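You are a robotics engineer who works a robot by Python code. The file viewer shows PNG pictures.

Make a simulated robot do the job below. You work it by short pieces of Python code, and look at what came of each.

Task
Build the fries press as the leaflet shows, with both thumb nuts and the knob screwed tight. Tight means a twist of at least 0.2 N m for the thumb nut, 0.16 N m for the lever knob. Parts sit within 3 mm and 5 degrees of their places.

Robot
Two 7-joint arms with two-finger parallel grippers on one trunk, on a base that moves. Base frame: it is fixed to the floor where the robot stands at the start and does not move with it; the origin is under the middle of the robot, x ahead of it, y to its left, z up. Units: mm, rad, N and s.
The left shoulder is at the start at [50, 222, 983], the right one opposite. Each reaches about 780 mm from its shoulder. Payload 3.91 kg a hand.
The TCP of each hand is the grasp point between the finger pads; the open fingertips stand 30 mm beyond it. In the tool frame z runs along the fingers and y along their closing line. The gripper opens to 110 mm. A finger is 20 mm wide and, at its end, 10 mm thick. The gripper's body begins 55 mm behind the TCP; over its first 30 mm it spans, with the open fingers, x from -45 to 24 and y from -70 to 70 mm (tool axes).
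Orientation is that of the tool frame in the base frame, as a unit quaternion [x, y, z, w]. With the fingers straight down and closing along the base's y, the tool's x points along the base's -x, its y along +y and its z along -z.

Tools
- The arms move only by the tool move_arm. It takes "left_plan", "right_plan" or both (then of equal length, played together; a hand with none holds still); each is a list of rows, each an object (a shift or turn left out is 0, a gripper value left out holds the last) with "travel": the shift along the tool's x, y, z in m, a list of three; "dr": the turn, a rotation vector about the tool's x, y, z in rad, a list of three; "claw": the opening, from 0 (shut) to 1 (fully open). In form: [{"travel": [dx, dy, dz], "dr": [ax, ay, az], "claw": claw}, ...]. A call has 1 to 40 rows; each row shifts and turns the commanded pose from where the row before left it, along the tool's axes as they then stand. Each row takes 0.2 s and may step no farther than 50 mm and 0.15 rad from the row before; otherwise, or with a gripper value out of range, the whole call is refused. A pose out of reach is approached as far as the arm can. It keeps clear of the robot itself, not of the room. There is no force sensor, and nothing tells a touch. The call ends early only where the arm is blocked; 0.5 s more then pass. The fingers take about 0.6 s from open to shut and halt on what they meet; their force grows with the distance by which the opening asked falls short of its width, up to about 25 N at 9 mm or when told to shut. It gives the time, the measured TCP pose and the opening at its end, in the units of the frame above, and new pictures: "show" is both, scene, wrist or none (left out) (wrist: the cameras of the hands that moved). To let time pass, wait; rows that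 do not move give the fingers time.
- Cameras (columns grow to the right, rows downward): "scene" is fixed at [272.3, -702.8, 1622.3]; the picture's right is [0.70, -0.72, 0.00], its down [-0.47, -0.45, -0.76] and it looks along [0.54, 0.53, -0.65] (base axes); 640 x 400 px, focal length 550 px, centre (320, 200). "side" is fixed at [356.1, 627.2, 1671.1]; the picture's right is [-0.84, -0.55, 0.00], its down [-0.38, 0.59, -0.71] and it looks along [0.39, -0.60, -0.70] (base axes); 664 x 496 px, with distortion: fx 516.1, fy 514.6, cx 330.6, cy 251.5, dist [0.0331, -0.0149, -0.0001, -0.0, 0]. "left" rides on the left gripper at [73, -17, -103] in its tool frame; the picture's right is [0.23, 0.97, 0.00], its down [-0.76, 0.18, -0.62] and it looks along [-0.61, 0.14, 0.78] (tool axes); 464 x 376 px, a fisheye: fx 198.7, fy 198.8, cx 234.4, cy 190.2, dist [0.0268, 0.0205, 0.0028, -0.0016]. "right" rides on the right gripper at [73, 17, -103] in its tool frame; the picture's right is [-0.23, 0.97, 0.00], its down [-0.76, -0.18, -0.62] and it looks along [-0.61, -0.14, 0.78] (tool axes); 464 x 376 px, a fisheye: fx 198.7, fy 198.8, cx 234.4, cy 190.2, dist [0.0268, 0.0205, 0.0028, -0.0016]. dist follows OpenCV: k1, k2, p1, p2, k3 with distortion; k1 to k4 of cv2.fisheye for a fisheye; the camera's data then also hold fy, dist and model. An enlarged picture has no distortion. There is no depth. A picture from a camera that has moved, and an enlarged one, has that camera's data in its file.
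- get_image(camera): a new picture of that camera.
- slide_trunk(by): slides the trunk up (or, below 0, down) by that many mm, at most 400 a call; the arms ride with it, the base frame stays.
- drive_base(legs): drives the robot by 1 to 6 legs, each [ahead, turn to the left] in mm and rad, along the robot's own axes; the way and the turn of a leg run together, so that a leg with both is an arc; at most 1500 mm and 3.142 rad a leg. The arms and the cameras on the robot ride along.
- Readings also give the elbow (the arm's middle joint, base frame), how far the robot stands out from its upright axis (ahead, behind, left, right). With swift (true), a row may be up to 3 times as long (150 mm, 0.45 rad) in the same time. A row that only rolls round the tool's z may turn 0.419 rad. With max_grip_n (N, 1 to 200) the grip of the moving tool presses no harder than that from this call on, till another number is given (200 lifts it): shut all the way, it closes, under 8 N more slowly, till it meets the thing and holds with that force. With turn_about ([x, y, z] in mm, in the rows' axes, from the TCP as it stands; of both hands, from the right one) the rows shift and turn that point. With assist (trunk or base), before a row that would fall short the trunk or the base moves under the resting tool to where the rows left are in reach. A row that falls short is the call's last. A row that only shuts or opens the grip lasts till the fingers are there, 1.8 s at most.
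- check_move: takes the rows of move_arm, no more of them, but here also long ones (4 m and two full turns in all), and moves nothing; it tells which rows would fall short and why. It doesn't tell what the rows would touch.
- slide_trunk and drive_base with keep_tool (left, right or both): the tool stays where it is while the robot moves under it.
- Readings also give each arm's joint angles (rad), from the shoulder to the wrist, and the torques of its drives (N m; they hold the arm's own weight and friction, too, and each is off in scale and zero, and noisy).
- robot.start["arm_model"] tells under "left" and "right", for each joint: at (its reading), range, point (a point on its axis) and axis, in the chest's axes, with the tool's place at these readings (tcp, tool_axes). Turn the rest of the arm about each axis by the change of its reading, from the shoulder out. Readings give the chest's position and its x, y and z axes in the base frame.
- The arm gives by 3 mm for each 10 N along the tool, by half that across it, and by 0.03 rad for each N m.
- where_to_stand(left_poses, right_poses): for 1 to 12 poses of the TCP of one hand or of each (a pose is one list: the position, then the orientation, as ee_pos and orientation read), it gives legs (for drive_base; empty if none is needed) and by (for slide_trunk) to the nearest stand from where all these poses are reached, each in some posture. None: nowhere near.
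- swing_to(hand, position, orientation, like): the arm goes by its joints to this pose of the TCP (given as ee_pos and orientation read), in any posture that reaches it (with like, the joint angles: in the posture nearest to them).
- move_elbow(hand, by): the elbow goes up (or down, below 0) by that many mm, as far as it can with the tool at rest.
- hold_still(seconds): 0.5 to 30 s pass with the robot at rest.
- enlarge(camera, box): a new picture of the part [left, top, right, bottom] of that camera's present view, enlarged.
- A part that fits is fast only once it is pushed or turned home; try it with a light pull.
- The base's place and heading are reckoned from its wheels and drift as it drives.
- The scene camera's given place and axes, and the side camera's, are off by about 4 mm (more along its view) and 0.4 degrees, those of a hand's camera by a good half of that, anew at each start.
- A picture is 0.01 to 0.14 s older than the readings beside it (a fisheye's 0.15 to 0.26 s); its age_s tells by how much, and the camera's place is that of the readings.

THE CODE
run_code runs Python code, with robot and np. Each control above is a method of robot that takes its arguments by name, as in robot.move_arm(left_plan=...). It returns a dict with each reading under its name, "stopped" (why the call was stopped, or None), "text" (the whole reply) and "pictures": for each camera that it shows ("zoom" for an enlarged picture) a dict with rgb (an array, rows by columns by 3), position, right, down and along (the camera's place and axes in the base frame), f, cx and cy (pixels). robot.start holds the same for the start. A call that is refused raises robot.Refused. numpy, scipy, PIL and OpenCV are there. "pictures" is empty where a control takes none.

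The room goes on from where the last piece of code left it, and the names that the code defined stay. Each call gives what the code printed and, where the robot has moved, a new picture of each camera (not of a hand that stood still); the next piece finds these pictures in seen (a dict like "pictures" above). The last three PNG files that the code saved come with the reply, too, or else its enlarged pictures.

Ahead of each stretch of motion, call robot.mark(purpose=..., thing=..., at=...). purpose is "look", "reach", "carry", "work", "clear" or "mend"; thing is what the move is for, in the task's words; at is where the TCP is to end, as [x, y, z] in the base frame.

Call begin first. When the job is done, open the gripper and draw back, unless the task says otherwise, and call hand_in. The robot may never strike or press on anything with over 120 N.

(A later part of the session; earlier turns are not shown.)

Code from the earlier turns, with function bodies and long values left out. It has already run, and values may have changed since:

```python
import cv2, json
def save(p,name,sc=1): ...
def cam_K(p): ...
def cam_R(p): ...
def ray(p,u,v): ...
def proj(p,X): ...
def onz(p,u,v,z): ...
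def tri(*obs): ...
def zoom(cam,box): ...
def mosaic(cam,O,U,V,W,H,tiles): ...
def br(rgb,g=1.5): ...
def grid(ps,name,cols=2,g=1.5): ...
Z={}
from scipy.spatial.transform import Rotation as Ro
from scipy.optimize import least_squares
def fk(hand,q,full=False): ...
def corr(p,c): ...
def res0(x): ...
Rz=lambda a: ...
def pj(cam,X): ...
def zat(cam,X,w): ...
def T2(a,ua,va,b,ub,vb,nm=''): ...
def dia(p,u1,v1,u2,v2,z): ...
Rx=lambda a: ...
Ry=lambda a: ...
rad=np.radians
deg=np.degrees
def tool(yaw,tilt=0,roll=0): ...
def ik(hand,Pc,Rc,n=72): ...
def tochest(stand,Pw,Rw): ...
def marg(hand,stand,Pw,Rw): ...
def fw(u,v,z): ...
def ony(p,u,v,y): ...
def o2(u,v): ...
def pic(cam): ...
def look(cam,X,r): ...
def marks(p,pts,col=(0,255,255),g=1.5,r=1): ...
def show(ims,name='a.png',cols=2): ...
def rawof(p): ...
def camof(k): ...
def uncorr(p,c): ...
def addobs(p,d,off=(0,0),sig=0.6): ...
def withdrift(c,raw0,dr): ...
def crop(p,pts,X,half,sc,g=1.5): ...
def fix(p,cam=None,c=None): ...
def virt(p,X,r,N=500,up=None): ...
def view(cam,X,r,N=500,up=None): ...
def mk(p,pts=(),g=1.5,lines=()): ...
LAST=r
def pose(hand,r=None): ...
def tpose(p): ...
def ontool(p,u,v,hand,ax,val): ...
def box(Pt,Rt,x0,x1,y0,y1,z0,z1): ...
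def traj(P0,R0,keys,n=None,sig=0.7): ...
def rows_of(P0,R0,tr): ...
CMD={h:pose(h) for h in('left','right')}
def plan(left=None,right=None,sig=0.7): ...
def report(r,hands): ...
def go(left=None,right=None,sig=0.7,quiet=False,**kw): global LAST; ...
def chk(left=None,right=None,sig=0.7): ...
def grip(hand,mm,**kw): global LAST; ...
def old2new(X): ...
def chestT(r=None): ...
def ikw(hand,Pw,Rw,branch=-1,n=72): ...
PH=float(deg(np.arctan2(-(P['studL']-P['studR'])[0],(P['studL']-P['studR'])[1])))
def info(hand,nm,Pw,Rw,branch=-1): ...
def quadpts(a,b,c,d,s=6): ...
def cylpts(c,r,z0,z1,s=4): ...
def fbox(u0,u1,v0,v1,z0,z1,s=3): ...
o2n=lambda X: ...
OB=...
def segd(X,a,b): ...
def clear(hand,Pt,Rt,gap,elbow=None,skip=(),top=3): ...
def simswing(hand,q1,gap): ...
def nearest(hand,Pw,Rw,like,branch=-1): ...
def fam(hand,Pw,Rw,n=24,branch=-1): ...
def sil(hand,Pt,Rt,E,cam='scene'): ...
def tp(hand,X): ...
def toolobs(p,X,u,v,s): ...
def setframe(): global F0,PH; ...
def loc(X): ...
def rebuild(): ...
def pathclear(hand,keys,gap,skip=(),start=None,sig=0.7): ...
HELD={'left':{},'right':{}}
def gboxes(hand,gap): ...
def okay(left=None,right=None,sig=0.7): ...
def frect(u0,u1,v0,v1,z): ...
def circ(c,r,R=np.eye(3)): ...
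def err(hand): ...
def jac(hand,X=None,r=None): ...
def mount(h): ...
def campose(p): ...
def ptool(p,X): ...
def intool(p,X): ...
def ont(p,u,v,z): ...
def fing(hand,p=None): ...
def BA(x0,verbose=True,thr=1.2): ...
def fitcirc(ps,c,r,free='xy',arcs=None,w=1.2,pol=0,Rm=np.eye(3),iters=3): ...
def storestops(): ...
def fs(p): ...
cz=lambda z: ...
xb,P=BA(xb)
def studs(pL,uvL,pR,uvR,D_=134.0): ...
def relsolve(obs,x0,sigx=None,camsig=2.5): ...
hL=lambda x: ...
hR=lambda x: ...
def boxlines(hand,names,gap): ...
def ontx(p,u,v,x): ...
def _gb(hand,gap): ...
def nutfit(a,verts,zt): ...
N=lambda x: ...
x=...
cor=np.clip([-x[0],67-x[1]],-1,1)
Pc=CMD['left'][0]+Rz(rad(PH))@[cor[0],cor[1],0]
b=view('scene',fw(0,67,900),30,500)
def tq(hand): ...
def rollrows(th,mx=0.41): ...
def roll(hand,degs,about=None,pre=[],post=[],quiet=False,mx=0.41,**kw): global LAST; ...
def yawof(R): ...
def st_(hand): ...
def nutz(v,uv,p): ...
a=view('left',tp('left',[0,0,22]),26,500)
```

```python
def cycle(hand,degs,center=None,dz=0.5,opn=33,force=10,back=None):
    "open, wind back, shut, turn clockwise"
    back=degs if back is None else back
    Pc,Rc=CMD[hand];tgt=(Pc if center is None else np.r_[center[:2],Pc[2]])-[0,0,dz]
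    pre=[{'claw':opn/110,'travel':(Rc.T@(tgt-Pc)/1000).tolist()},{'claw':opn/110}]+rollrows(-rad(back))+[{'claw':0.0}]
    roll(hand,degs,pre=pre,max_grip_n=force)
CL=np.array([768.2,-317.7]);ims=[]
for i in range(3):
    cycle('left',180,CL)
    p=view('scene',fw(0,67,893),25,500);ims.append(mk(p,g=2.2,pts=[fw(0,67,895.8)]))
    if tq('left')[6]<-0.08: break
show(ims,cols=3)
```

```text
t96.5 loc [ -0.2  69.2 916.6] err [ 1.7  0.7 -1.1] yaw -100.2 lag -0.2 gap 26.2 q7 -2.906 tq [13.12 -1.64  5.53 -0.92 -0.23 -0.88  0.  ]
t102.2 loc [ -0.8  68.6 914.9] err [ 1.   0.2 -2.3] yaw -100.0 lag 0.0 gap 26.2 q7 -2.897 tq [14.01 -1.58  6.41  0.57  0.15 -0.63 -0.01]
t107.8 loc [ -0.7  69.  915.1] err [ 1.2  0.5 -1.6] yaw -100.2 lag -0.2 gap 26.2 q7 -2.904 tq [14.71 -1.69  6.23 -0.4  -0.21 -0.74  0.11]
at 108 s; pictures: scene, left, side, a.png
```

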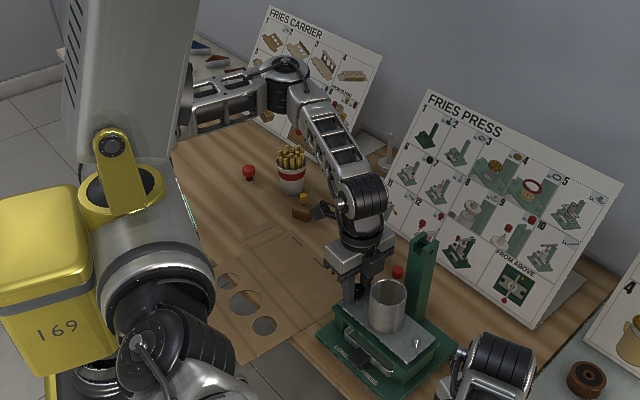

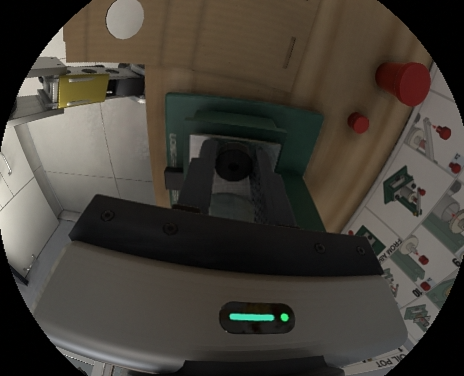

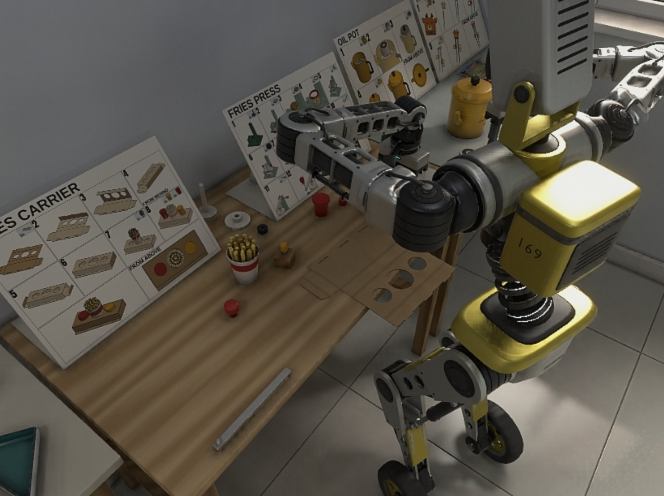

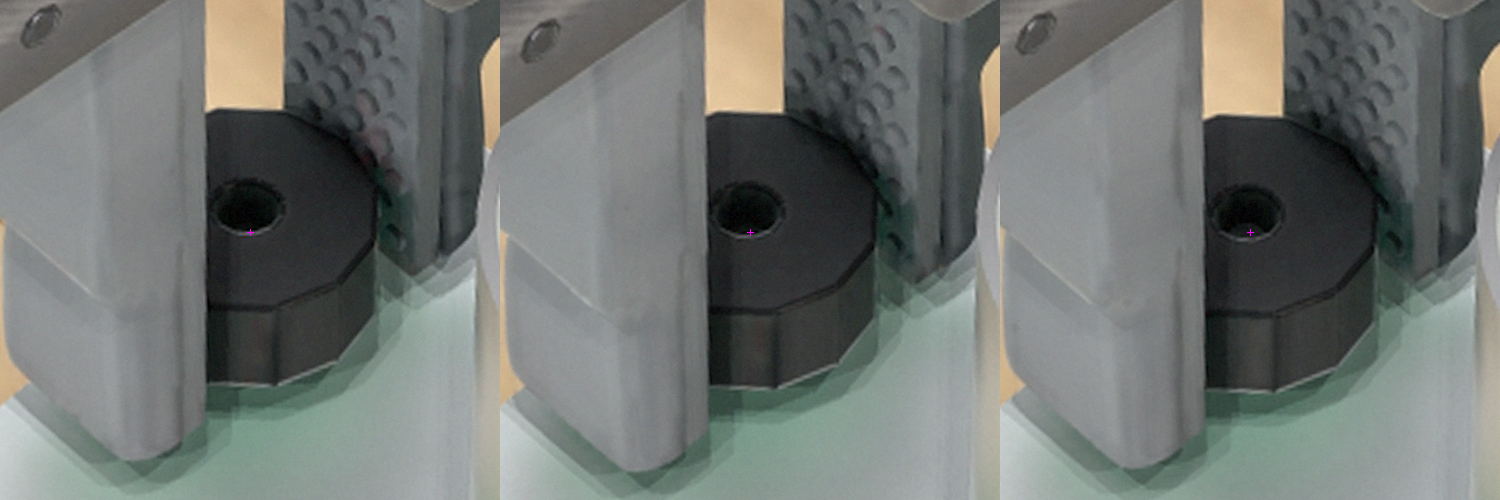

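```python
def topedge(p,x0=230,x1=275):
    g=p['rgb'][60:160,x0:x1].astype(float).mean((1,2));d=-np.diff(g);i=d.argmax();w=d[i-2:i+3].clip(0);return 60.5+i-2+(w*np.arange(5)).sum()/w.sum()
print(topedge(Z['n0']),topedge(Z['n1']),topedge(p))
ims=[];last=topedge(p)
for i in range(6):
    cycle('left',180,CL,dz=0.25)
    p=view('scene',fw(0,67,893),25,500);ims.append(mk(p,g=2.2,pts=[fw(0,67,895.8)]));te=topedge(p);print('   edge',te)
    if tq('left')[6]<-0.08 or te-last<2: break
    last=te
show(ims[-3:],cols=3)
```

```text
101.64100922131148 105.57587109049828 115.46671354899203
t113.5 loc [ -0.8  68.9 915. ] err [ 1.1  0.4 -1.4] yaw -100.1 lag -0.1 gap 26.2 q7 -2.901 tq [13.95 -0.79  5.58 -0.03 -0.32 -0.98  0.07]
   edge 118.59564206856479
t118.9 loc [ -0.3  69.4 915.1] err [ 1.6  0.9 -1.1] yaw -100.0 lag 0.0 gap 26.2 q7 -2.904 tq [14.39 -0.43  6.37 -0.21 -0.15 -0.69  0.06]
   edge 121.70455880625073
t124.6 loc [ -0.4  69.2 915.4] err [ 1.5  0.7 -0.5] yaw -100.0 lag 0.0 gap 26.2 q7 -2.901 tq [14.74 -1.07  6.02 -0.3   0.11 -0.75  0.07]
   edge 125.4199205050269
t131.0 loc [ -1.8  68.4 914.4] err [ 0.   0.  -1.3] yaw -100.0 lag 0.0 gap 26.0 q7 -2.902 tq [12.94 -0.7   4.92 -0.05  0.17 -0.11  0.06]
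   edge 126.56543668701885
at 131 s; pictures: scene, side, a.png
```

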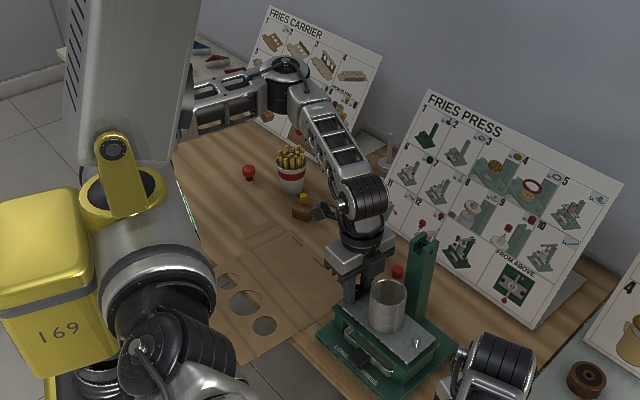

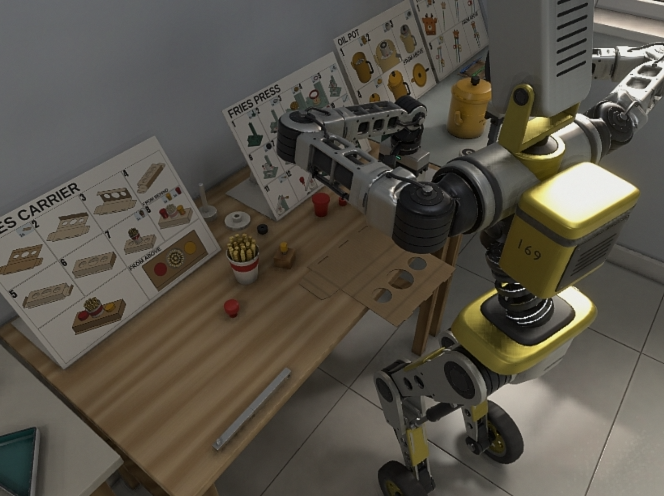

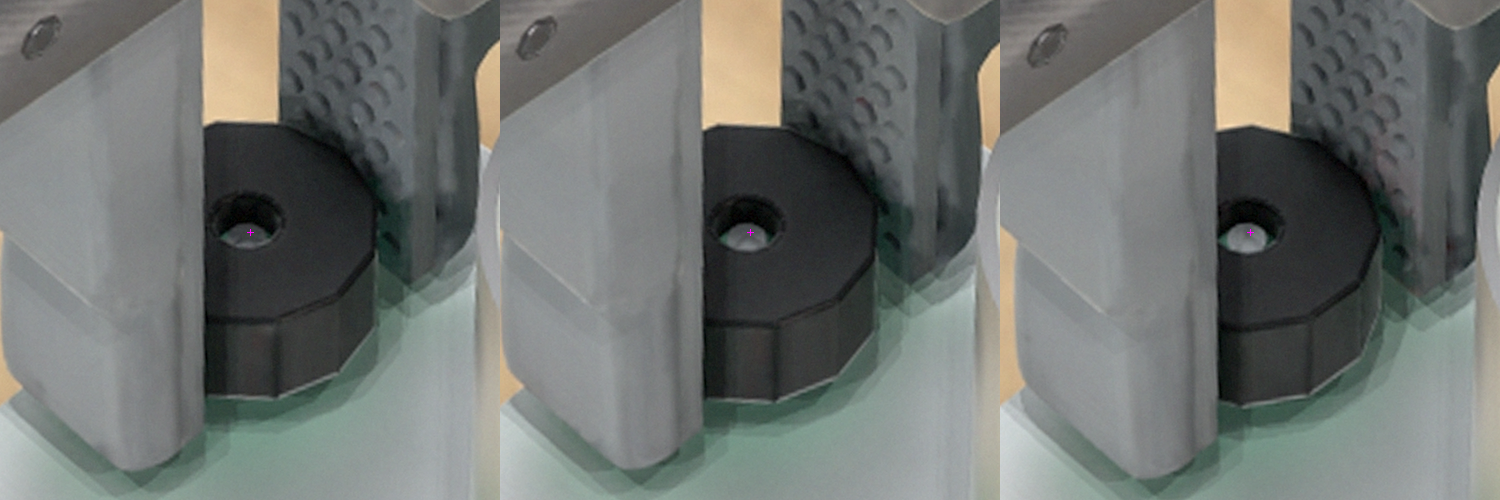

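```python
print(LAST['chest position'],LAST['trunk travel left (down, up)'],LAST['robot x, y, heading'])
Z['fr0']=view('scene',fw(0,0,840),130,700)
def tq7(hand,n=1):
    global LAST
    v=[LAST[hand+'_joint torques'][6]]
    for i in range(n):
        LAST=robot.hold_still(seconds=0.5);v.append(LAST[hand+'_joint torques'][6])
    return v
pre=[{'claw':33/110}]+rollrows(-rad(105))+[{'claw':0.0}]
roll('left',10,pre=pre,max_grip_n=200);print(tq7('left'))
for i in range(4):
    if tq('left')[6]<-0.22: break
    roll('left',10)
p=view('scene',fw(0,67,893),25,500);a=view('left',tp('left',[0,0,22]),26,500);show([mk(p,g=2.2),mk(a,g=2.2)])
```

```text
[445.7, -159.3, 1143.2] [-389.0, 93.0] [443.9, -157.6, -0.403]
t134.0 loc [ -0.5  69.2 914.9] err [ 1.4  0.7 -0.8] yaw -4.7 lag 0.3 gap 26.1 q7 -1.232 tq [12.83 -1.25  5.78  0.31  0.25 -0.61 -0.07]
[-0.07, 0.03]
t135.1 loc [ -0.6  69.2 914.8] err [ 1.3  0.7 -0.9] yaw -14.7 lag 0.3 gap 26.1 q7 -1.407 tq [12.88 -0.86  5.28  0.78 -0.01 -0.74 -0.09]
t135.6 loc [ -0.6  69.2 914.8] err [ 1.3  0.7 -0.9] yaw -24.6 lag 0.4 gap 26.1 q7 -1.58 tq [12.7  -1.    5.67  0.61  0.1  -0.67 -0.12]
t136.1 loc [ -0.7  69.2 914.8] err [ 1.2  0.7 -0.9] yaw -34.6 lag 0.4 gap 25.9 q7 -1.751 tq [13.06 -1.35  5.38  0.35  0.08 -0.67 -0.15]
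t136.6 loc [ -1.   69.2 914.8] err [ 0.9  0.8 -0.9] yaw -44.9 lag 0.1 gap 25.7 q7 -1.93 tq [13.78 -0.79  5.33  0.67  0.1  -0.81 -0.05]
at 137 s; pictures: scene, left, side, a.png
```

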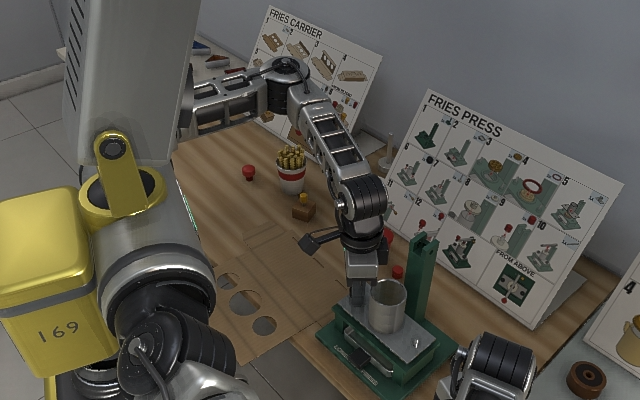

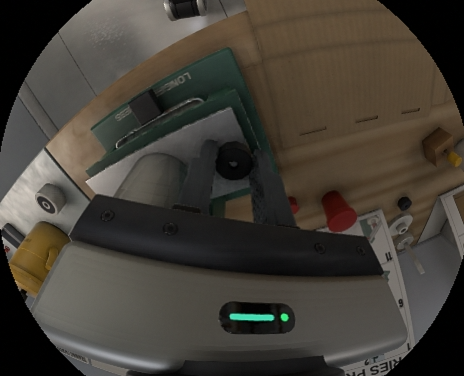

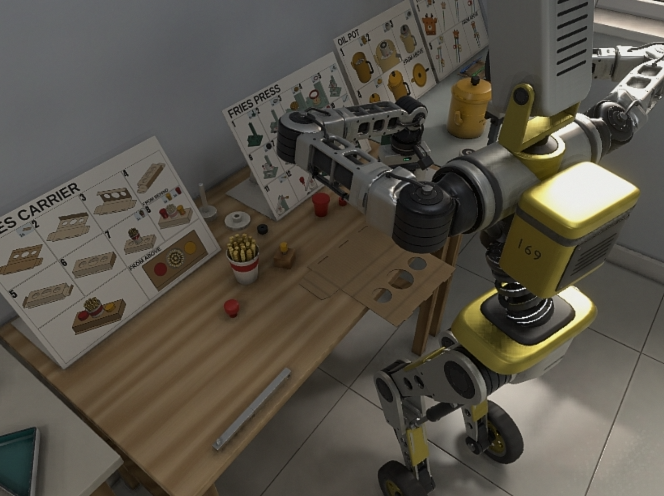

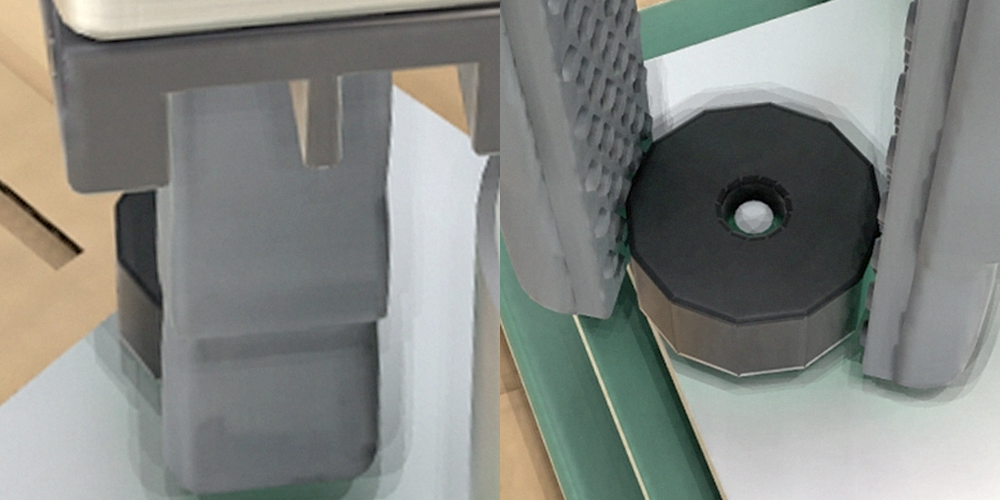

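```python
def phase(p,c,z):
    "angle (mod 30) of the nut's corners in the frame, from its outline against the dark top"
    x,e=c,None;im=cv2.GaussianBlur(p['rgb'].astype(np.float32).mean(2),(0,0),0.8);return im
Z['w1']=a
V=np.array([onz(a,u-500,v,895.5) for u,v in[(768,102),(830,120),(869,160),(812,313),(738,325),(673,308),(633,263),(651,146),(700,110)]]);cc=onz(a,254,207,896)
ph=lambda V,cc:(deg(np.angle(np.exp(12j*np.arctan2(*(V-cc)[:,[1,0]].T)).mean()))/12)
print('now',ph(V,cc),np.linalg.norm(V-cc,axis=1).round(1))
p=Z['n0'];V=np.array([onz(p,u-1000,v,896) for u,v in[(1250,126),(1312,141),(1247,329),(1310,319),(1362,285),(1380,232)]]);cc=onz(p,248,226,896.4);print('before',ph(V,cc))
V=np.array([onz(p,u-500,v,896) for u,v in[(780,125),(718,125),(777,326),(840,301),(873,255)]]);cc=onz(p,248,223,896.4);print('stroke before',ph(V,cc))
b=view('scene',fw(0,0,840),130,700);print(cv2.phaseCorrelate(Z['fr0']['rgb'][450:,100:].mean(2),b['rgb'][450:,100:].mean(2)))
show([mk(Z['fr0']),mk(b)])
```

```text
now -6.620072662884604 [13.8 13.9 13.6 13.4 13.5 14.  13.8 13.6 14. ]
before 6.71996944946105
stroke before -8.57398939359708
((-0.23630080788279884, -0.08021454334135569), 1.0751997287319521)
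at 137 s; pictures: a.png
```

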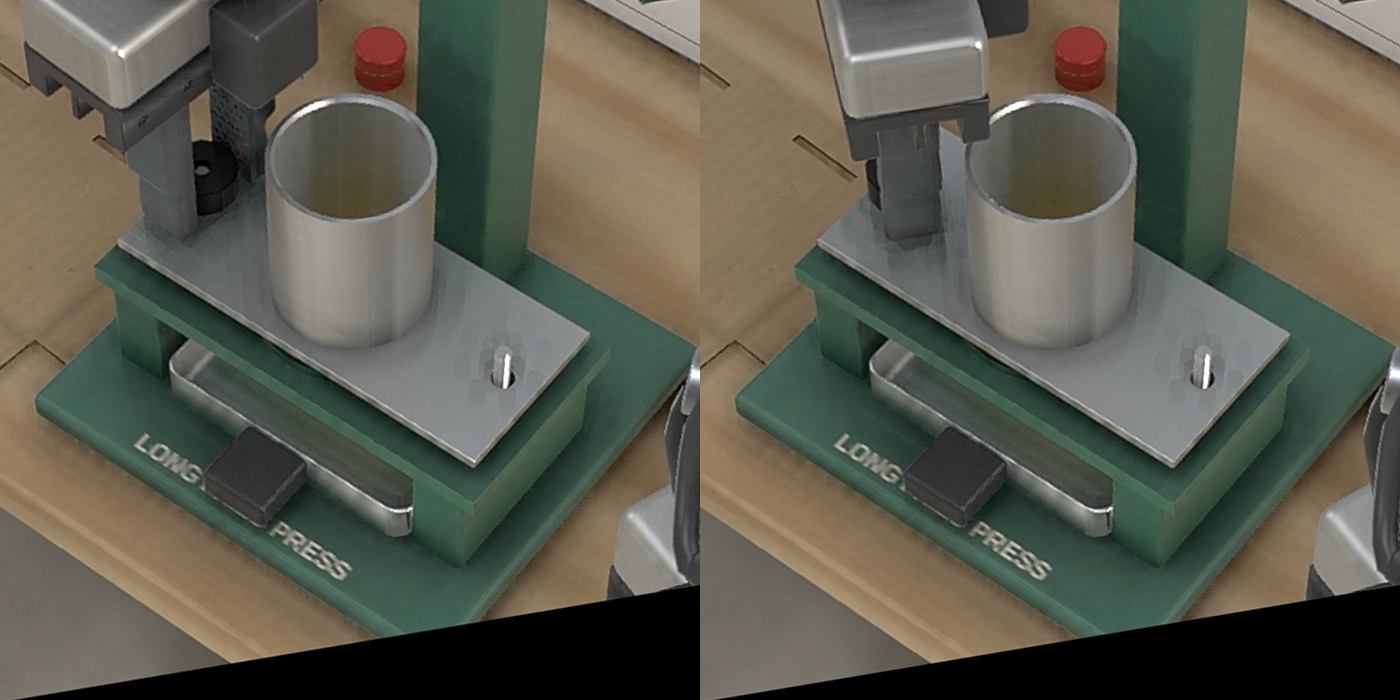

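```python
def nutphase(hand='left',zt=19.0):
    "corner angle of the held nut in the tool frame (mod 30), from the top face's outline"
    p=view(hand,tp(hand,[0,0,zt]),22,600);im=cv2.GaussianBlur(p['rgb'].astype(np.float32).mean(2),(0,0),0.8)
    ts=rad(np.arange(125,236,1.5));rs=np.linspace(10.5,16,111);pts=[]
    for t in ts:
        px=proj(p,ptool(p,np.c_[-0.5+rs*np.cos(t),0.6+rs*np.sin(t),np.full(len(rs),zt)])).astype(np.float32)
        v=cv2.remap(im,px[None,:,0],px[None,:,1],cv2.INTER_LINEAR)[0];g=np.gradient(v);i=g.argmax()
        if g[i]>1.2: pts.append([-0.5+rs[i]*np.cos(t),0.6+rs[i]*np.sin(t)])
    pts=np.array(pts);best=None
    for a0 in range(0,30,5):
        def f(x):
            d=pts-x[:2];an=(np.arctan2(d[:,1],d[:,0])-x[2])%rad(30)-rad(15);return np.r_[np.linalg.norm(d,axis=1)*np.cos(an)-x[3],(x[3]-13.1)*.5]
        s=least_squares(f,[-.5,.6,rad(a0),13.1],loss='cauchy',f_scale=.1)
        if best is None or s.cost<best.cost: best=s
    return deg(best.x[2])%30,best.x[[0,1,3]].round(2),round(best.cost,3),p
p0=nutphase();print(p0[:3],tq7('left',1))
roll('left',12);p1=nutphase();print(p1[:3],tq7('left',1))
show([mk(p0[3],g=2.2),mk(p1[3],g=2.2)])
```

```text
(np.float64(23.62412670922485), array([-1.44,  0.87, 13.19]), np.float64(0.034)) [-0.05, 0.05]
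t137.7 loc [ -1.   69.4 914.7] err [ 0.9  1.  -1. ] yaw -56.5 lag 0.5 gap 25.3 q7 -2.136 tq [13.19 -1.19  6.11  0.93  0.1  -0.83 -0.12]
(np.float64(17.34434624032939), array([-1.53,  0.82, 13.19]), np.float64(0.031)) [-0.12, -0.13]
at 138 s; pictures: scene, left, side, a.png
```

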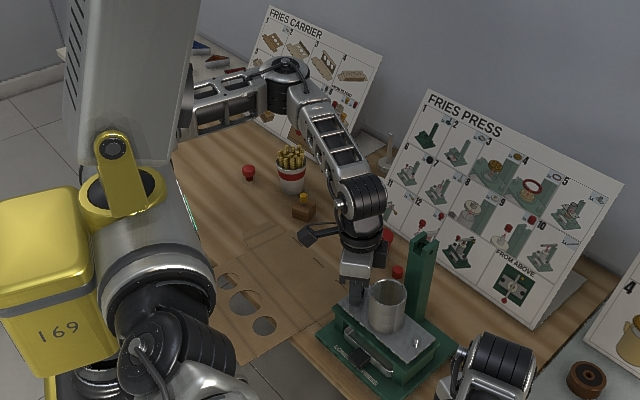

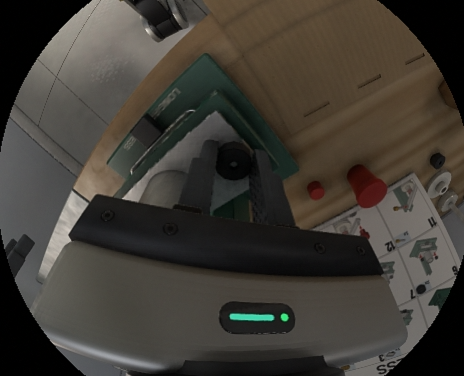

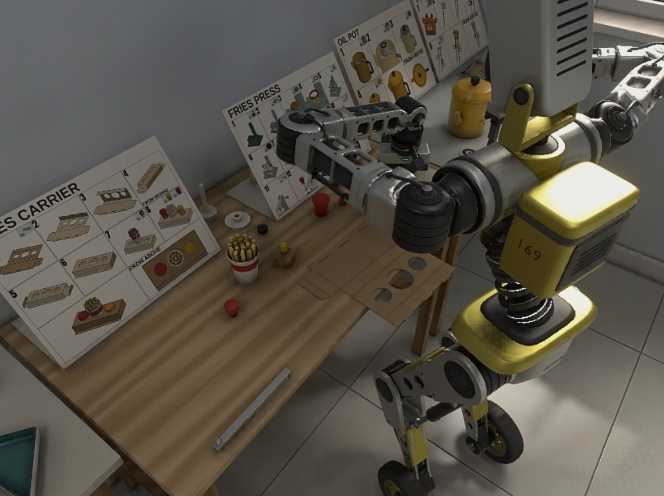

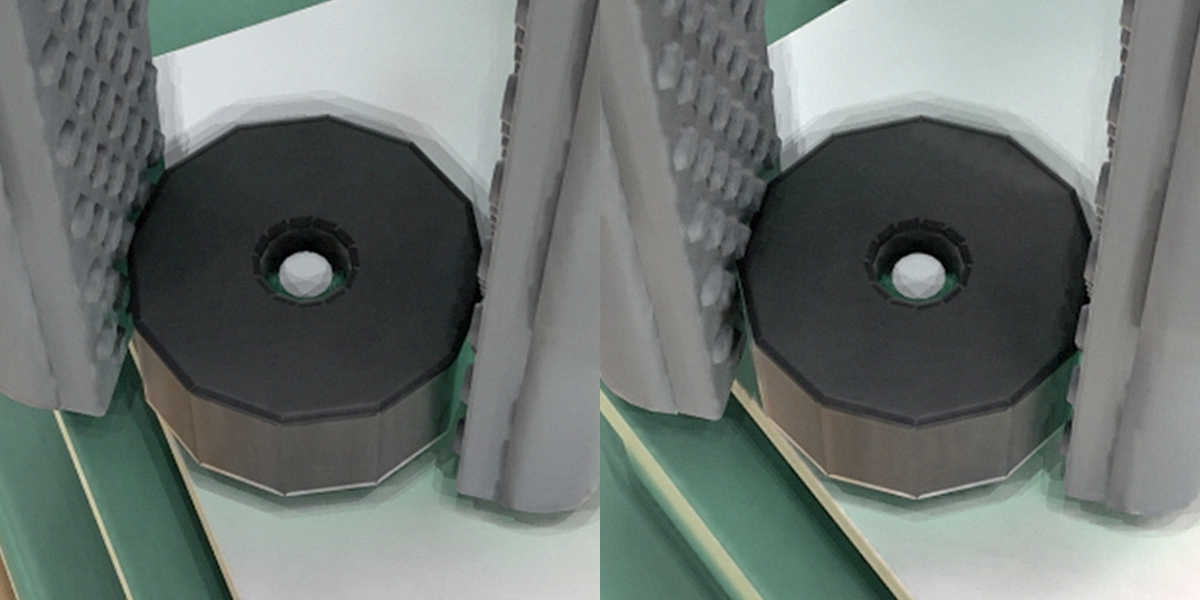

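```python
pp=p1[0]
for i in range(4):
    roll('left',8);q_=nutphase();sl=(pp-q_[0]+10)%30-10;print('  phase %.1f slip %.1f nut turned %.1f'%(q_[0],sl,8-sl),q_[1]);pp=q_[0]
    if tq('left')[6]<-0.3 or 8-sl<1: break
```

```text
t138.7 loc [ -0.9  69.4 914.7] err [ 1.  1. -1.] yaw -64.5 lag 0.5 gap 25.3 q7 -2.276 tq [12.87 -2.13  5.69  0.19  0.21 -0.63 -0.22]
  phase 16.5 slip 0.8 nut turned 7.2 [-1.61  0.84 13.21]
t139.2 loc [ -0.9  69.4 914.7] err [ 1.  1. -1.] yaw -72.4 lag 0.6 gap 25.3 q7 -2.414 tq [13.43 -1.82  5.91  0.25  0.13 -0.63 -0.19]
  phase 15.9 slip 0.6 nut turned 7.4 [-1.59  0.82 13.21]
t139.7 loc [ -0.8  69.4 914.7] err [ 1.1  0.9 -1. ] yaw -80.2 lag 0.8 gap 25.3 q7 -2.553 tq [13.76 -1.8   6.2   0.53  0.17 -0.56 -0.19]
  phase 15.7 slip 0.2 nut turned 7.8 [-1.55  0.84 13.21]
t140.3 loc [ -0.8  69.3 914.7] err [ 1.1  0.8 -1. ] yaw -88.7 lag 0.3 gap 25.3 q7 -2.698 tq [13.91 -2.2   5.77  0.43  0.15 -0.58 -0.2 ]
  phase 15.2 slip 0.5 nut turned 7.5 [-1.41  0.79 13.16]
at 140 s; pictures: scene, left, side, 410_zoom.png, 413_zoom.png, 416_zoom.png
```

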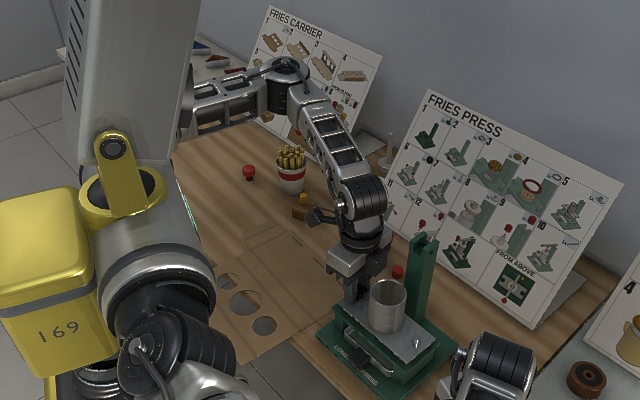

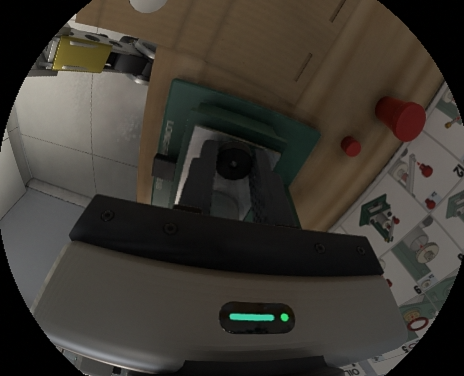

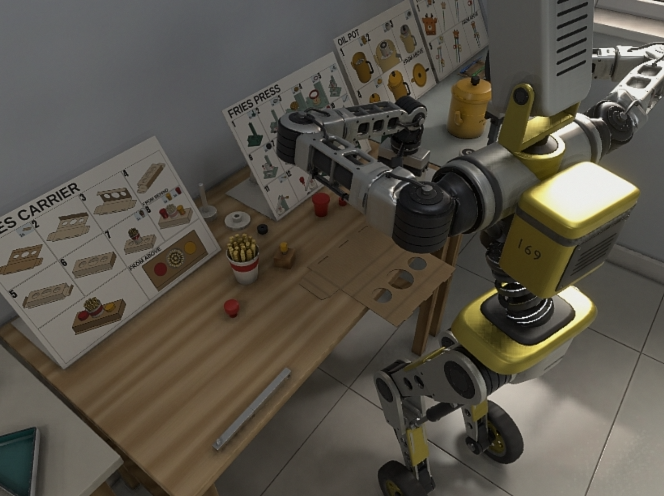

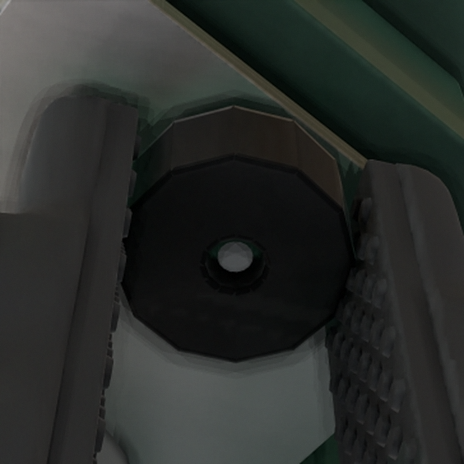

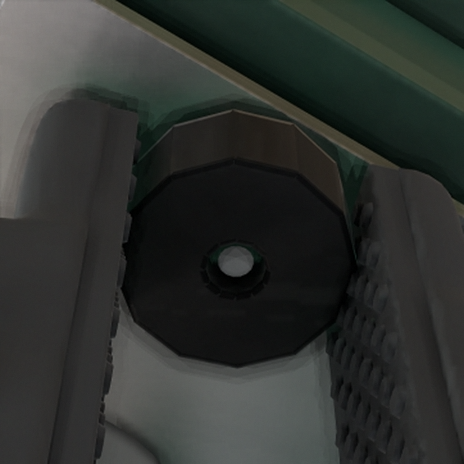

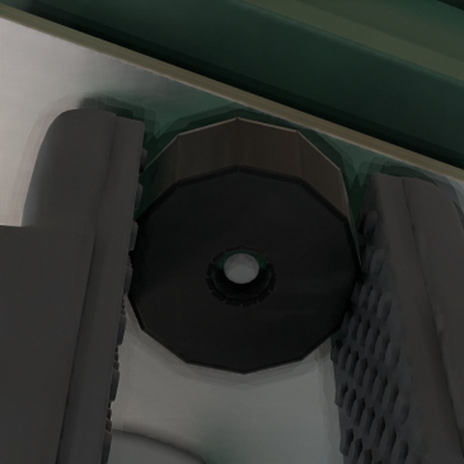

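```python
b=view('scene',fw(0,0,840),130,700)
show([mk(Z['fr0']),mk(b),cv2.absdiff(mk(Z['fr0']),mk(b))*2],cols=3);print(tq7('left',2))
```

```text
[-0.2, -0.06, 0.02]
at 141 s; pictures: scene, side
```

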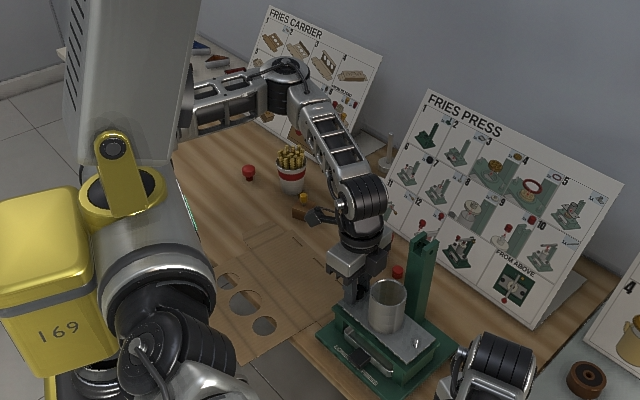

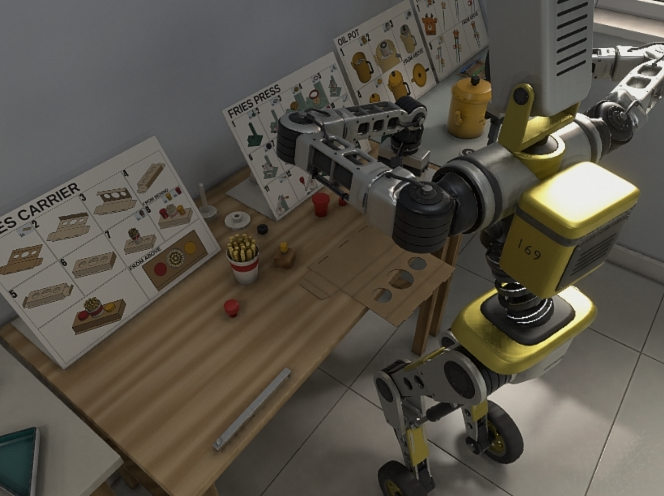

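```python
show([mk(b),np.clip(cv2.absdiff(mk(Z['fr0']),mk(b)).astype(int)*2,0,255).astype(np.uint8)],cols=2)
```

```text
at 141 s; pictures: a.png
```

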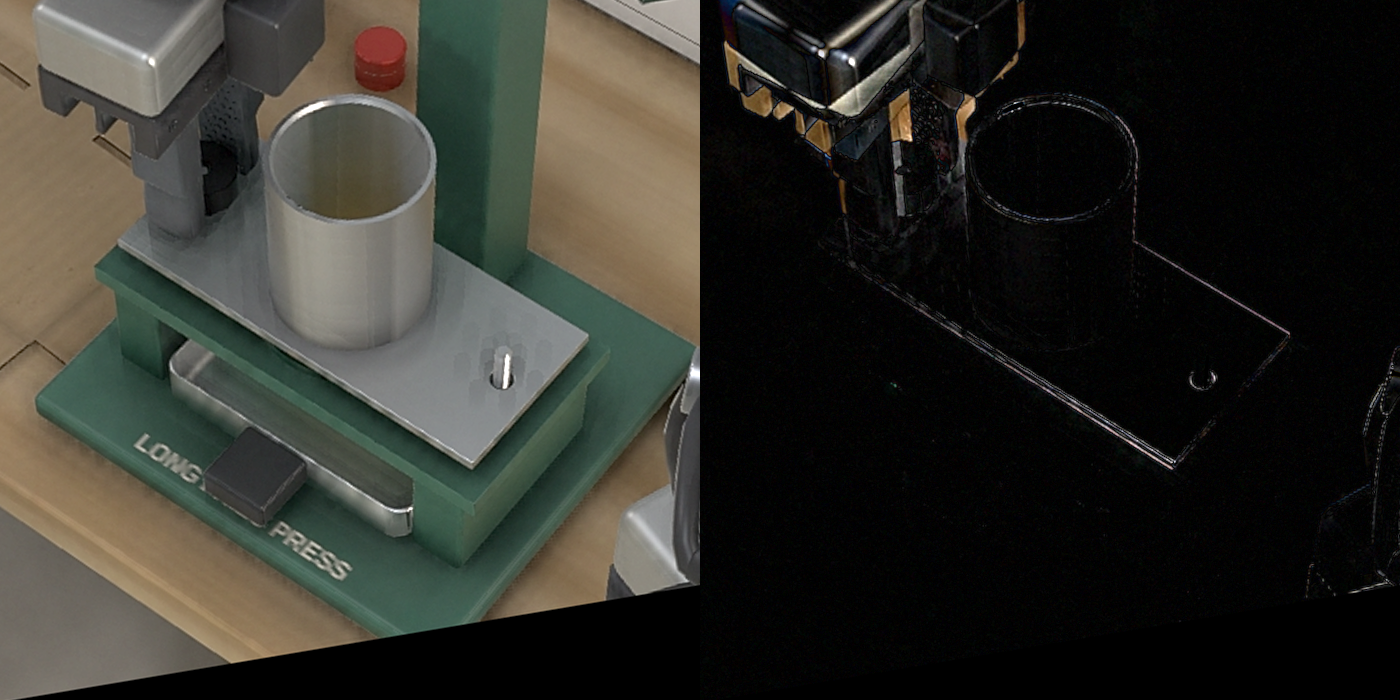

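```python
pp=15.2
pre=[{'claw':33/110}]+rollrows(-rad(60))+[{'claw':0.0}]
for i in range(4):
    roll('left',15,pre=pre if i==0 else [],mx=0.14);q_=nutphase();sl=(pp-q_[0]+10)%30-10;print('  phase %.1f slip %.1f nut turned %.1f'%(q_[0],sl,15-sl),q_[1]);pp=q_[0]
    if tq('left')[6]<-0.33 or sl>7: break
show([mk(q_[3],g=2.2)])
```

```text
t143.9 loc [ -0.9  69.2 915.2] err [ 1.   0.8 -0.5] yaw -43.3 lag 0.7 gap 25.3 q7 -1.908 tq [13.12 -1.39  5.52  0.55  0.04 -0.73 -0.22]
  phase 13.8 slip 1.4 nut turned 13.6 [-1.23  0.72 13.12]
t144.8 loc [ -0.9  69.2 915.2] err [ 1.   0.8 -0.5] yaw -58.3 lag 0.7 gap 25.3 q7 -2.168 tq [13.47 -1.65  5.47  0.2  -0.05 -0.65 -0.16]
  phase 12.6 slip 1.2 nut turned 13.8 [-1.08  0.74 13.14]
t145.5 loc [ -0.8  69.2 915.2] err [ 1.1  0.7 -0.5] yaw -73.2 lag 0.8 gap 25.3 q7 -2.428 tq [13.31 -1.91  5.25  0.75  0.05 -0.63 -0.33]
  phase 11.8 slip 0.8 nut turned 14.2 [-1.04  0.75 13.17]
t146.2 loc [ -0.9  66.9 914.4] err [ 0.8 -1.5 -1.3] yaw -88.5 lag 0.5 gap 26.0 q7 -2.695 tq [12.98 -1.77  5.16  0.54  0.3  -0.39 -0.26]
  phase 10.0 slip 1.8 nut turned 13.2 [-0.65  0.72 13.15]
at 146 s; pictures: scene, side, a.png
```

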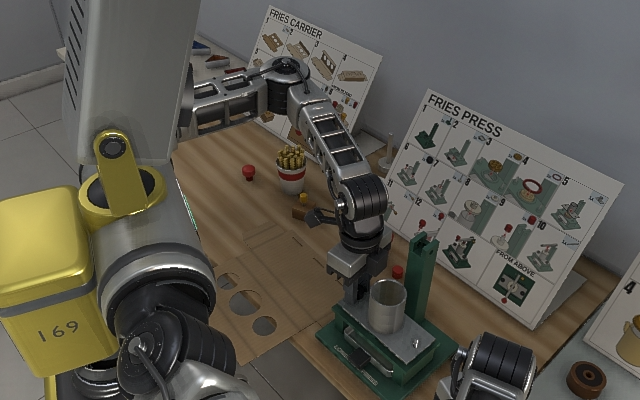

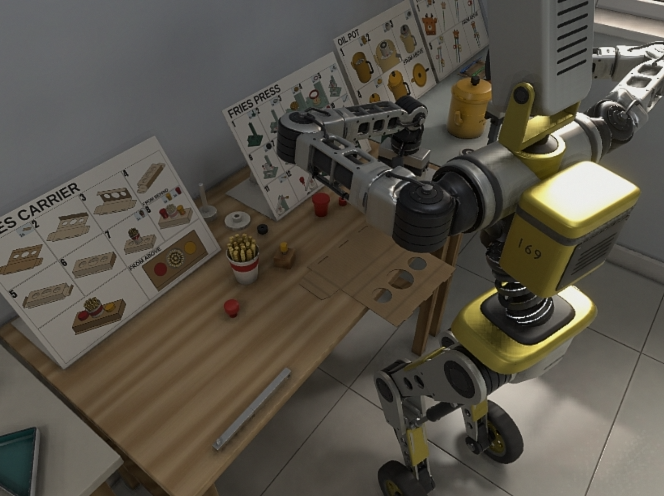

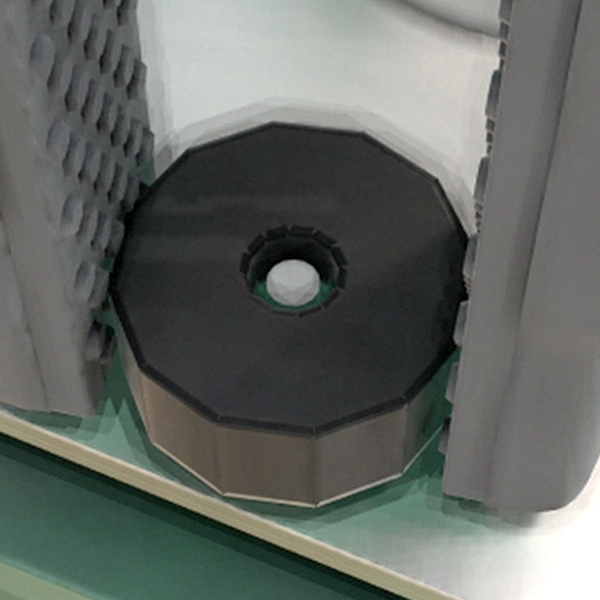

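```python
robot.mark(purpose='clear',thing='thumb nut',at=fw(0,67,970).tolist())
grip('left',34);HELD['left']={};OB['nutL']=cylpts(fw(0,67,0),13.5,879,896,3)
Pc=CMD['left'][0];N2=P['nut2']
K=[(Pc+[0,2,40],None,22),(Pc+[15,70,70],tool(-60),44,44),([880,-150,990],tool(20),44),([1005,-90,940],tool(85),44),([N2[0],N2[1],875],tool(100),25)]
pathclear('left',K,34)
if okay(K):
    robot.mark(purpose='reach',thing='thumb nut',at=[N2[0],N2[1],835.5])
    go(K)
    a=view('left',N2,28,600);b=view('left',P['lid'],45,600);show([mk(a,[N2],g=2.4),mk(b,[P['lid']])]);Z['ta']=a;Z['tb']=b
```

```text
left gap 33.9 pos [768.3, -318.2, 915.1] None
clear: [((1.8, 'f+', 0), 'nutL'), ((11.1, 'f+', 0), 'plate'), ((12.3, 'f+', 0), 'studs'), ((24.4, 'f+', 0), 'deck'), ((29.4, 'f+', 29), 'nut2')]
30 rows: every row is in reach
left at [1029.1  -92.6  874. ] err [ 1.1 -0.2 -1. ] rot err [ 0.    0.   -0.18] gap 43.9 
  q [1.541, 0.813, -1.813, 1.398, -1.545, 1.307, -0.415] elbow [857.5, 126.1, 1139.4] tq [14.55, 0.57, 4.49, -0.15, -0.01, -0.26, 0.1]
t 153.1 stopped None chest [444.8, -158.9, 1150.4]
at 153 s; pictures: scene, left, side, a.png
```

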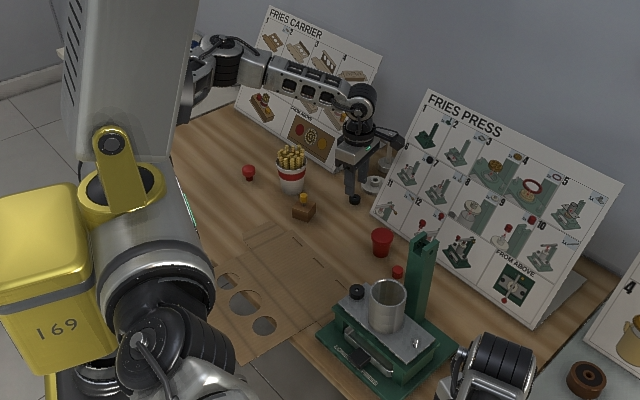

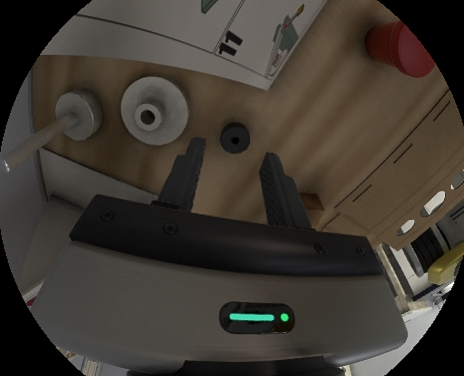

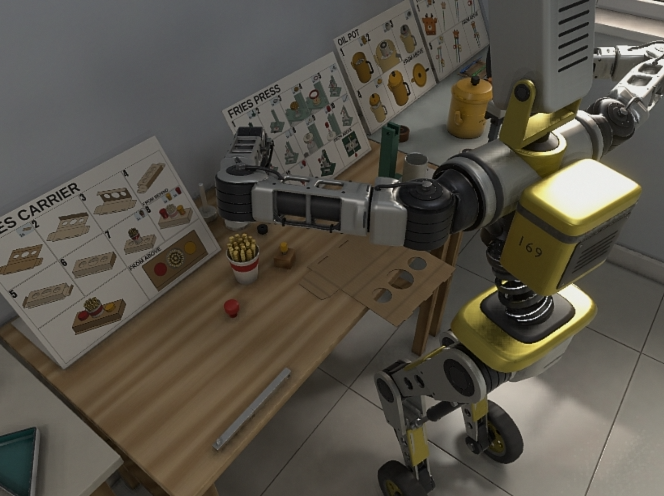

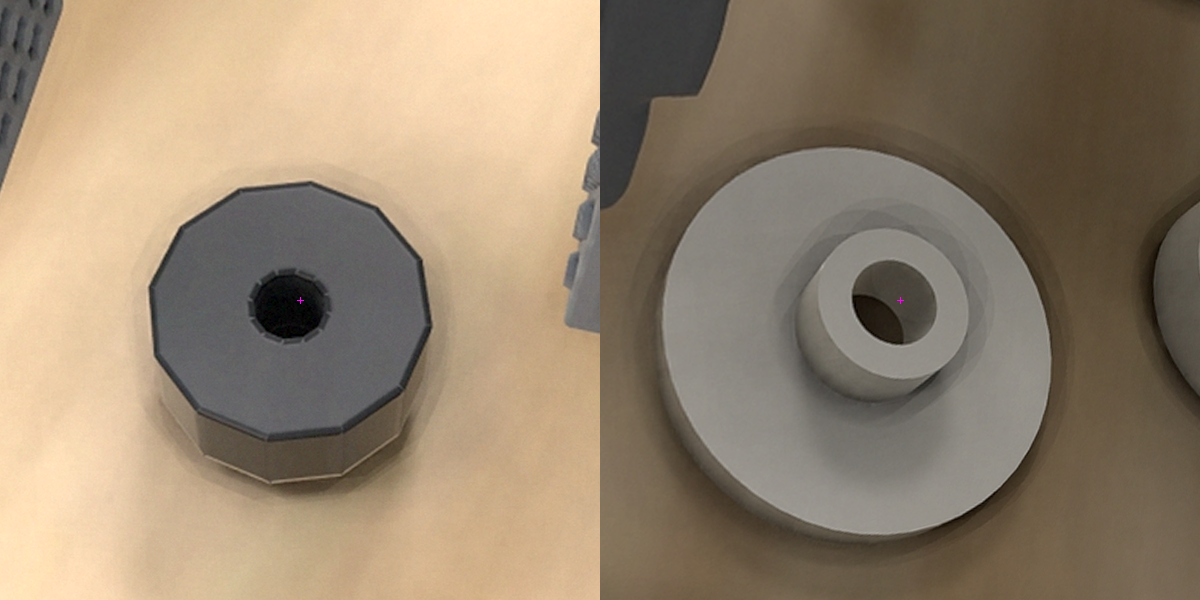

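```python
a=Z['ta'];zt=campose(a)[0][2]-816+.5
c,r_,ang=nutfit(a,[(240,188),(310,181),(378,207),(422,259),(432,325),(404,388),(344,432),(267,440),(197,413),(154,356),(150,287),(182,226)],zt)
turn=(ang+30)%30-15;print(c,r_,ang,turn)
addobs(a,{'nut2':(289.5,306)},sig=.3);addobs(Z['tb'],{'lid':(294,302)},sig=.3)
Z['p1']=view('left',[1186,-63,850],80,700);Z['p2']=view('left',[1090,-130,860],110,700);Z['Lnut']=pic('left')
show([mk(Z['p1'],[P['plunger']]),mk(Z['p2'],OB['press'][::41])])
NG=CMD['left'][0]+CMD['left'][1]@np.array([c[0]+0.8,c[1]-0.7,0]);NG[2]=836;RG_=CMD['left'][1]@Rz(rad(turn));print(NG)
go([(NG+[0,0,14],RG_,15),(NG,None,8)],sig=0.5);grip('left',0)
q_=nutphase();print(q_[:3])
```

```text
[-0.40814812  1.88288876 59.33912963] 13.400484064605813 10.250086124280905 -4.749913875719095
[1026.88177819  -93.0179996   836.        ]
left at [1029.   -91.9  837. ] err [2.1 1.1 1. ] rot err [ 0.07  0.09 -0.21] gap 43.9 
  q [1.489, 0.785, -1.85, 1.36, -1.557, 1.23, -0.339] elbow [859.8, 123.2, 1125.7] tq [14.2, 0.62, 4.37, 0.26, -0.02, -0.24, 0.1]
t 154.7 stopped None chest [445.6, -157.4, 1146.4]
left gap 26.0 pos [1028.9, -91.8, 836.9] None
(np.float64(0.26543274066389305), array([-0.08,  0.46, 12.96]), np.float64(0.024))
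at 156 s; pictures: scene, left, side, a.png
```

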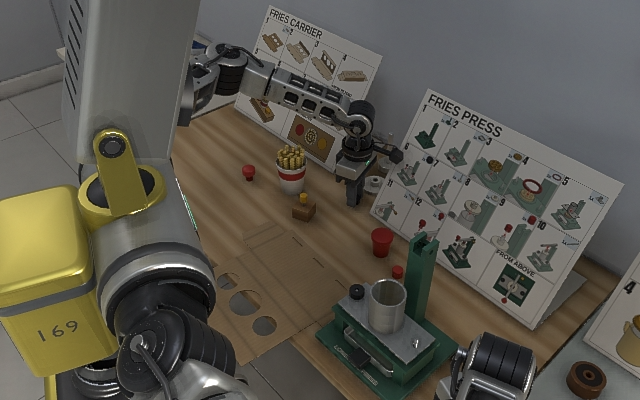

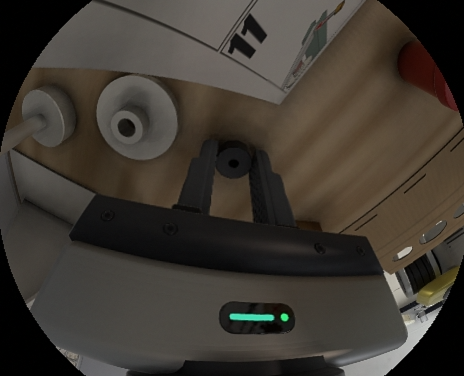

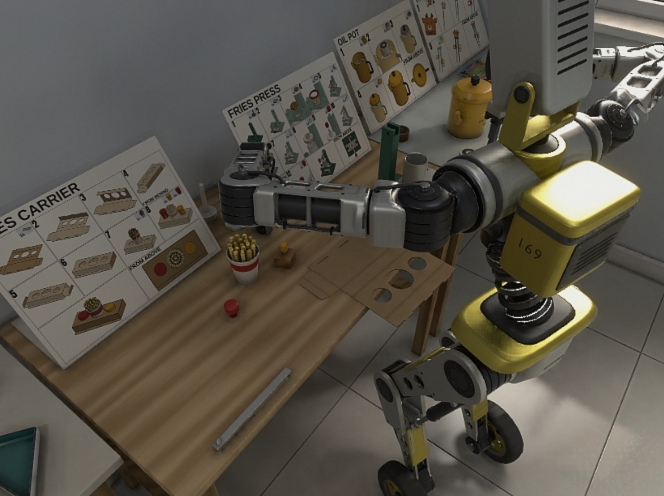

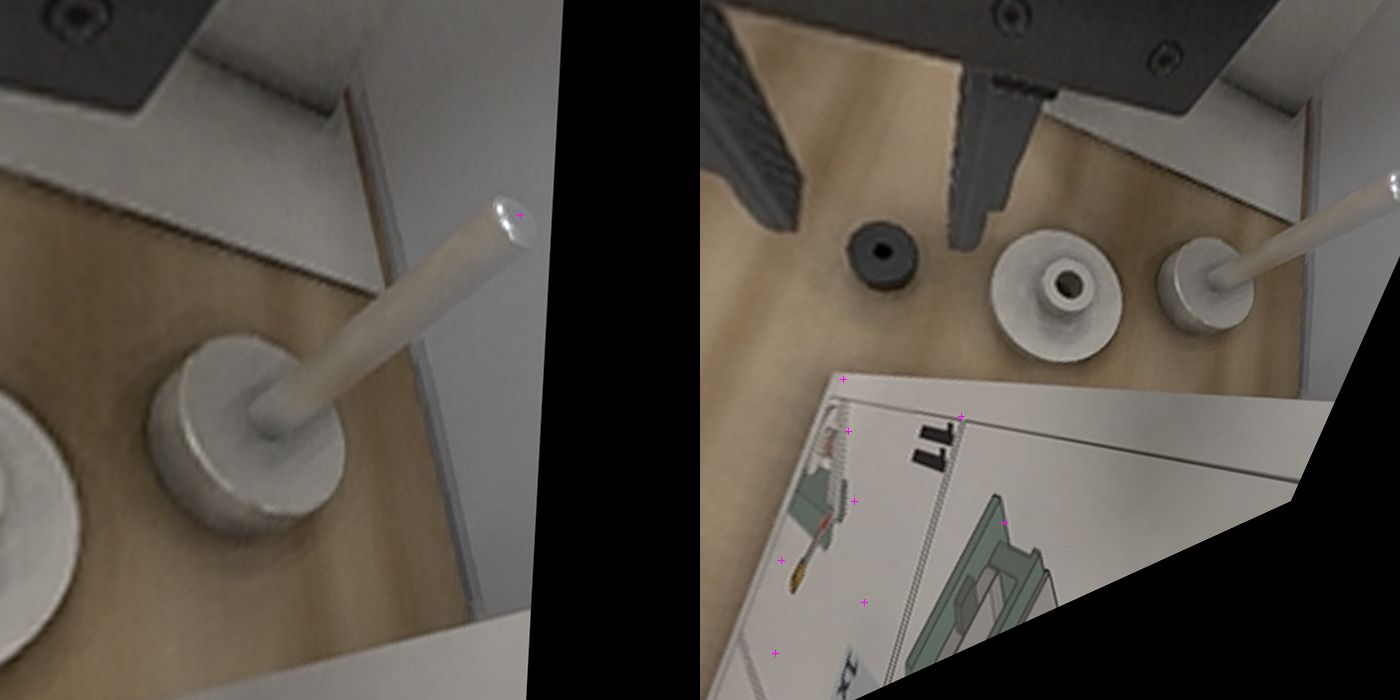

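```python
addobs(Z['p1'],{'plunger':(516,221)},sig=.6)
HELD['left']={'nut':([-13,-13,20],[13,13,37.5])};OB.pop('nut2')
Pc=CMD['left'][0]
K=[(Pc+[-2,0,50],None,25),([900,-180,1000],tool(125),44),([775,-320,1012],tool(150),44),(fw(-3,-58,1005),tool(160),40),(fw(-1,-66.5,964),tool(160),20)]
pathclear('left',K,26,skip=('table',))
if okay(K):
    robot.mark(purpose='carry',thing='thumb nut',at=fw(0,-67,920).tolist())
    go(K)
    a=view('left',fw(0,-67,915),32,600);b=view('scene',fw(0,-67,915),42,600);c=view('right',fw(0,-67,915),42,600,up=[0,0,1]);show([mk(a,[P['studR']],g=2.2),mk(b,[P['studR']],g=2),mk(c,[P['studR']],g=2)],cols=3);Z['ta'],Z['tb'],Z['tc']=a,b,c
```

```text
clear: [((8.8, 'cam', 0), 'press'), ((9.4, 'f-', 16), 'barrel'), ((23.4, 'f-', 0), 'lid'), ((24.4, 'body', 18), 'post'), ((32.5, 'nut', 18), 'studs')]
19 rows: every row is in reach
left at [ 760.5 -453.7  961.8] err [ 1.1 -1.4 -2.2] rot err [ 0.32 -0.17  0.08] gap 26.0 
  q [1.702, -0.26, -1.744, 1.141, -1.37, 1.443, 1.428] elbow [797.6, -173.8, 1188.3] tq [14.7, 1.3, 4.41, -1.17, 0.01, -0.24, 0.21]
t 160.1 stopped None chest [445.4, -159.0, 1153.7]
at 160 s; pictures: scene, left, side, a.png
```

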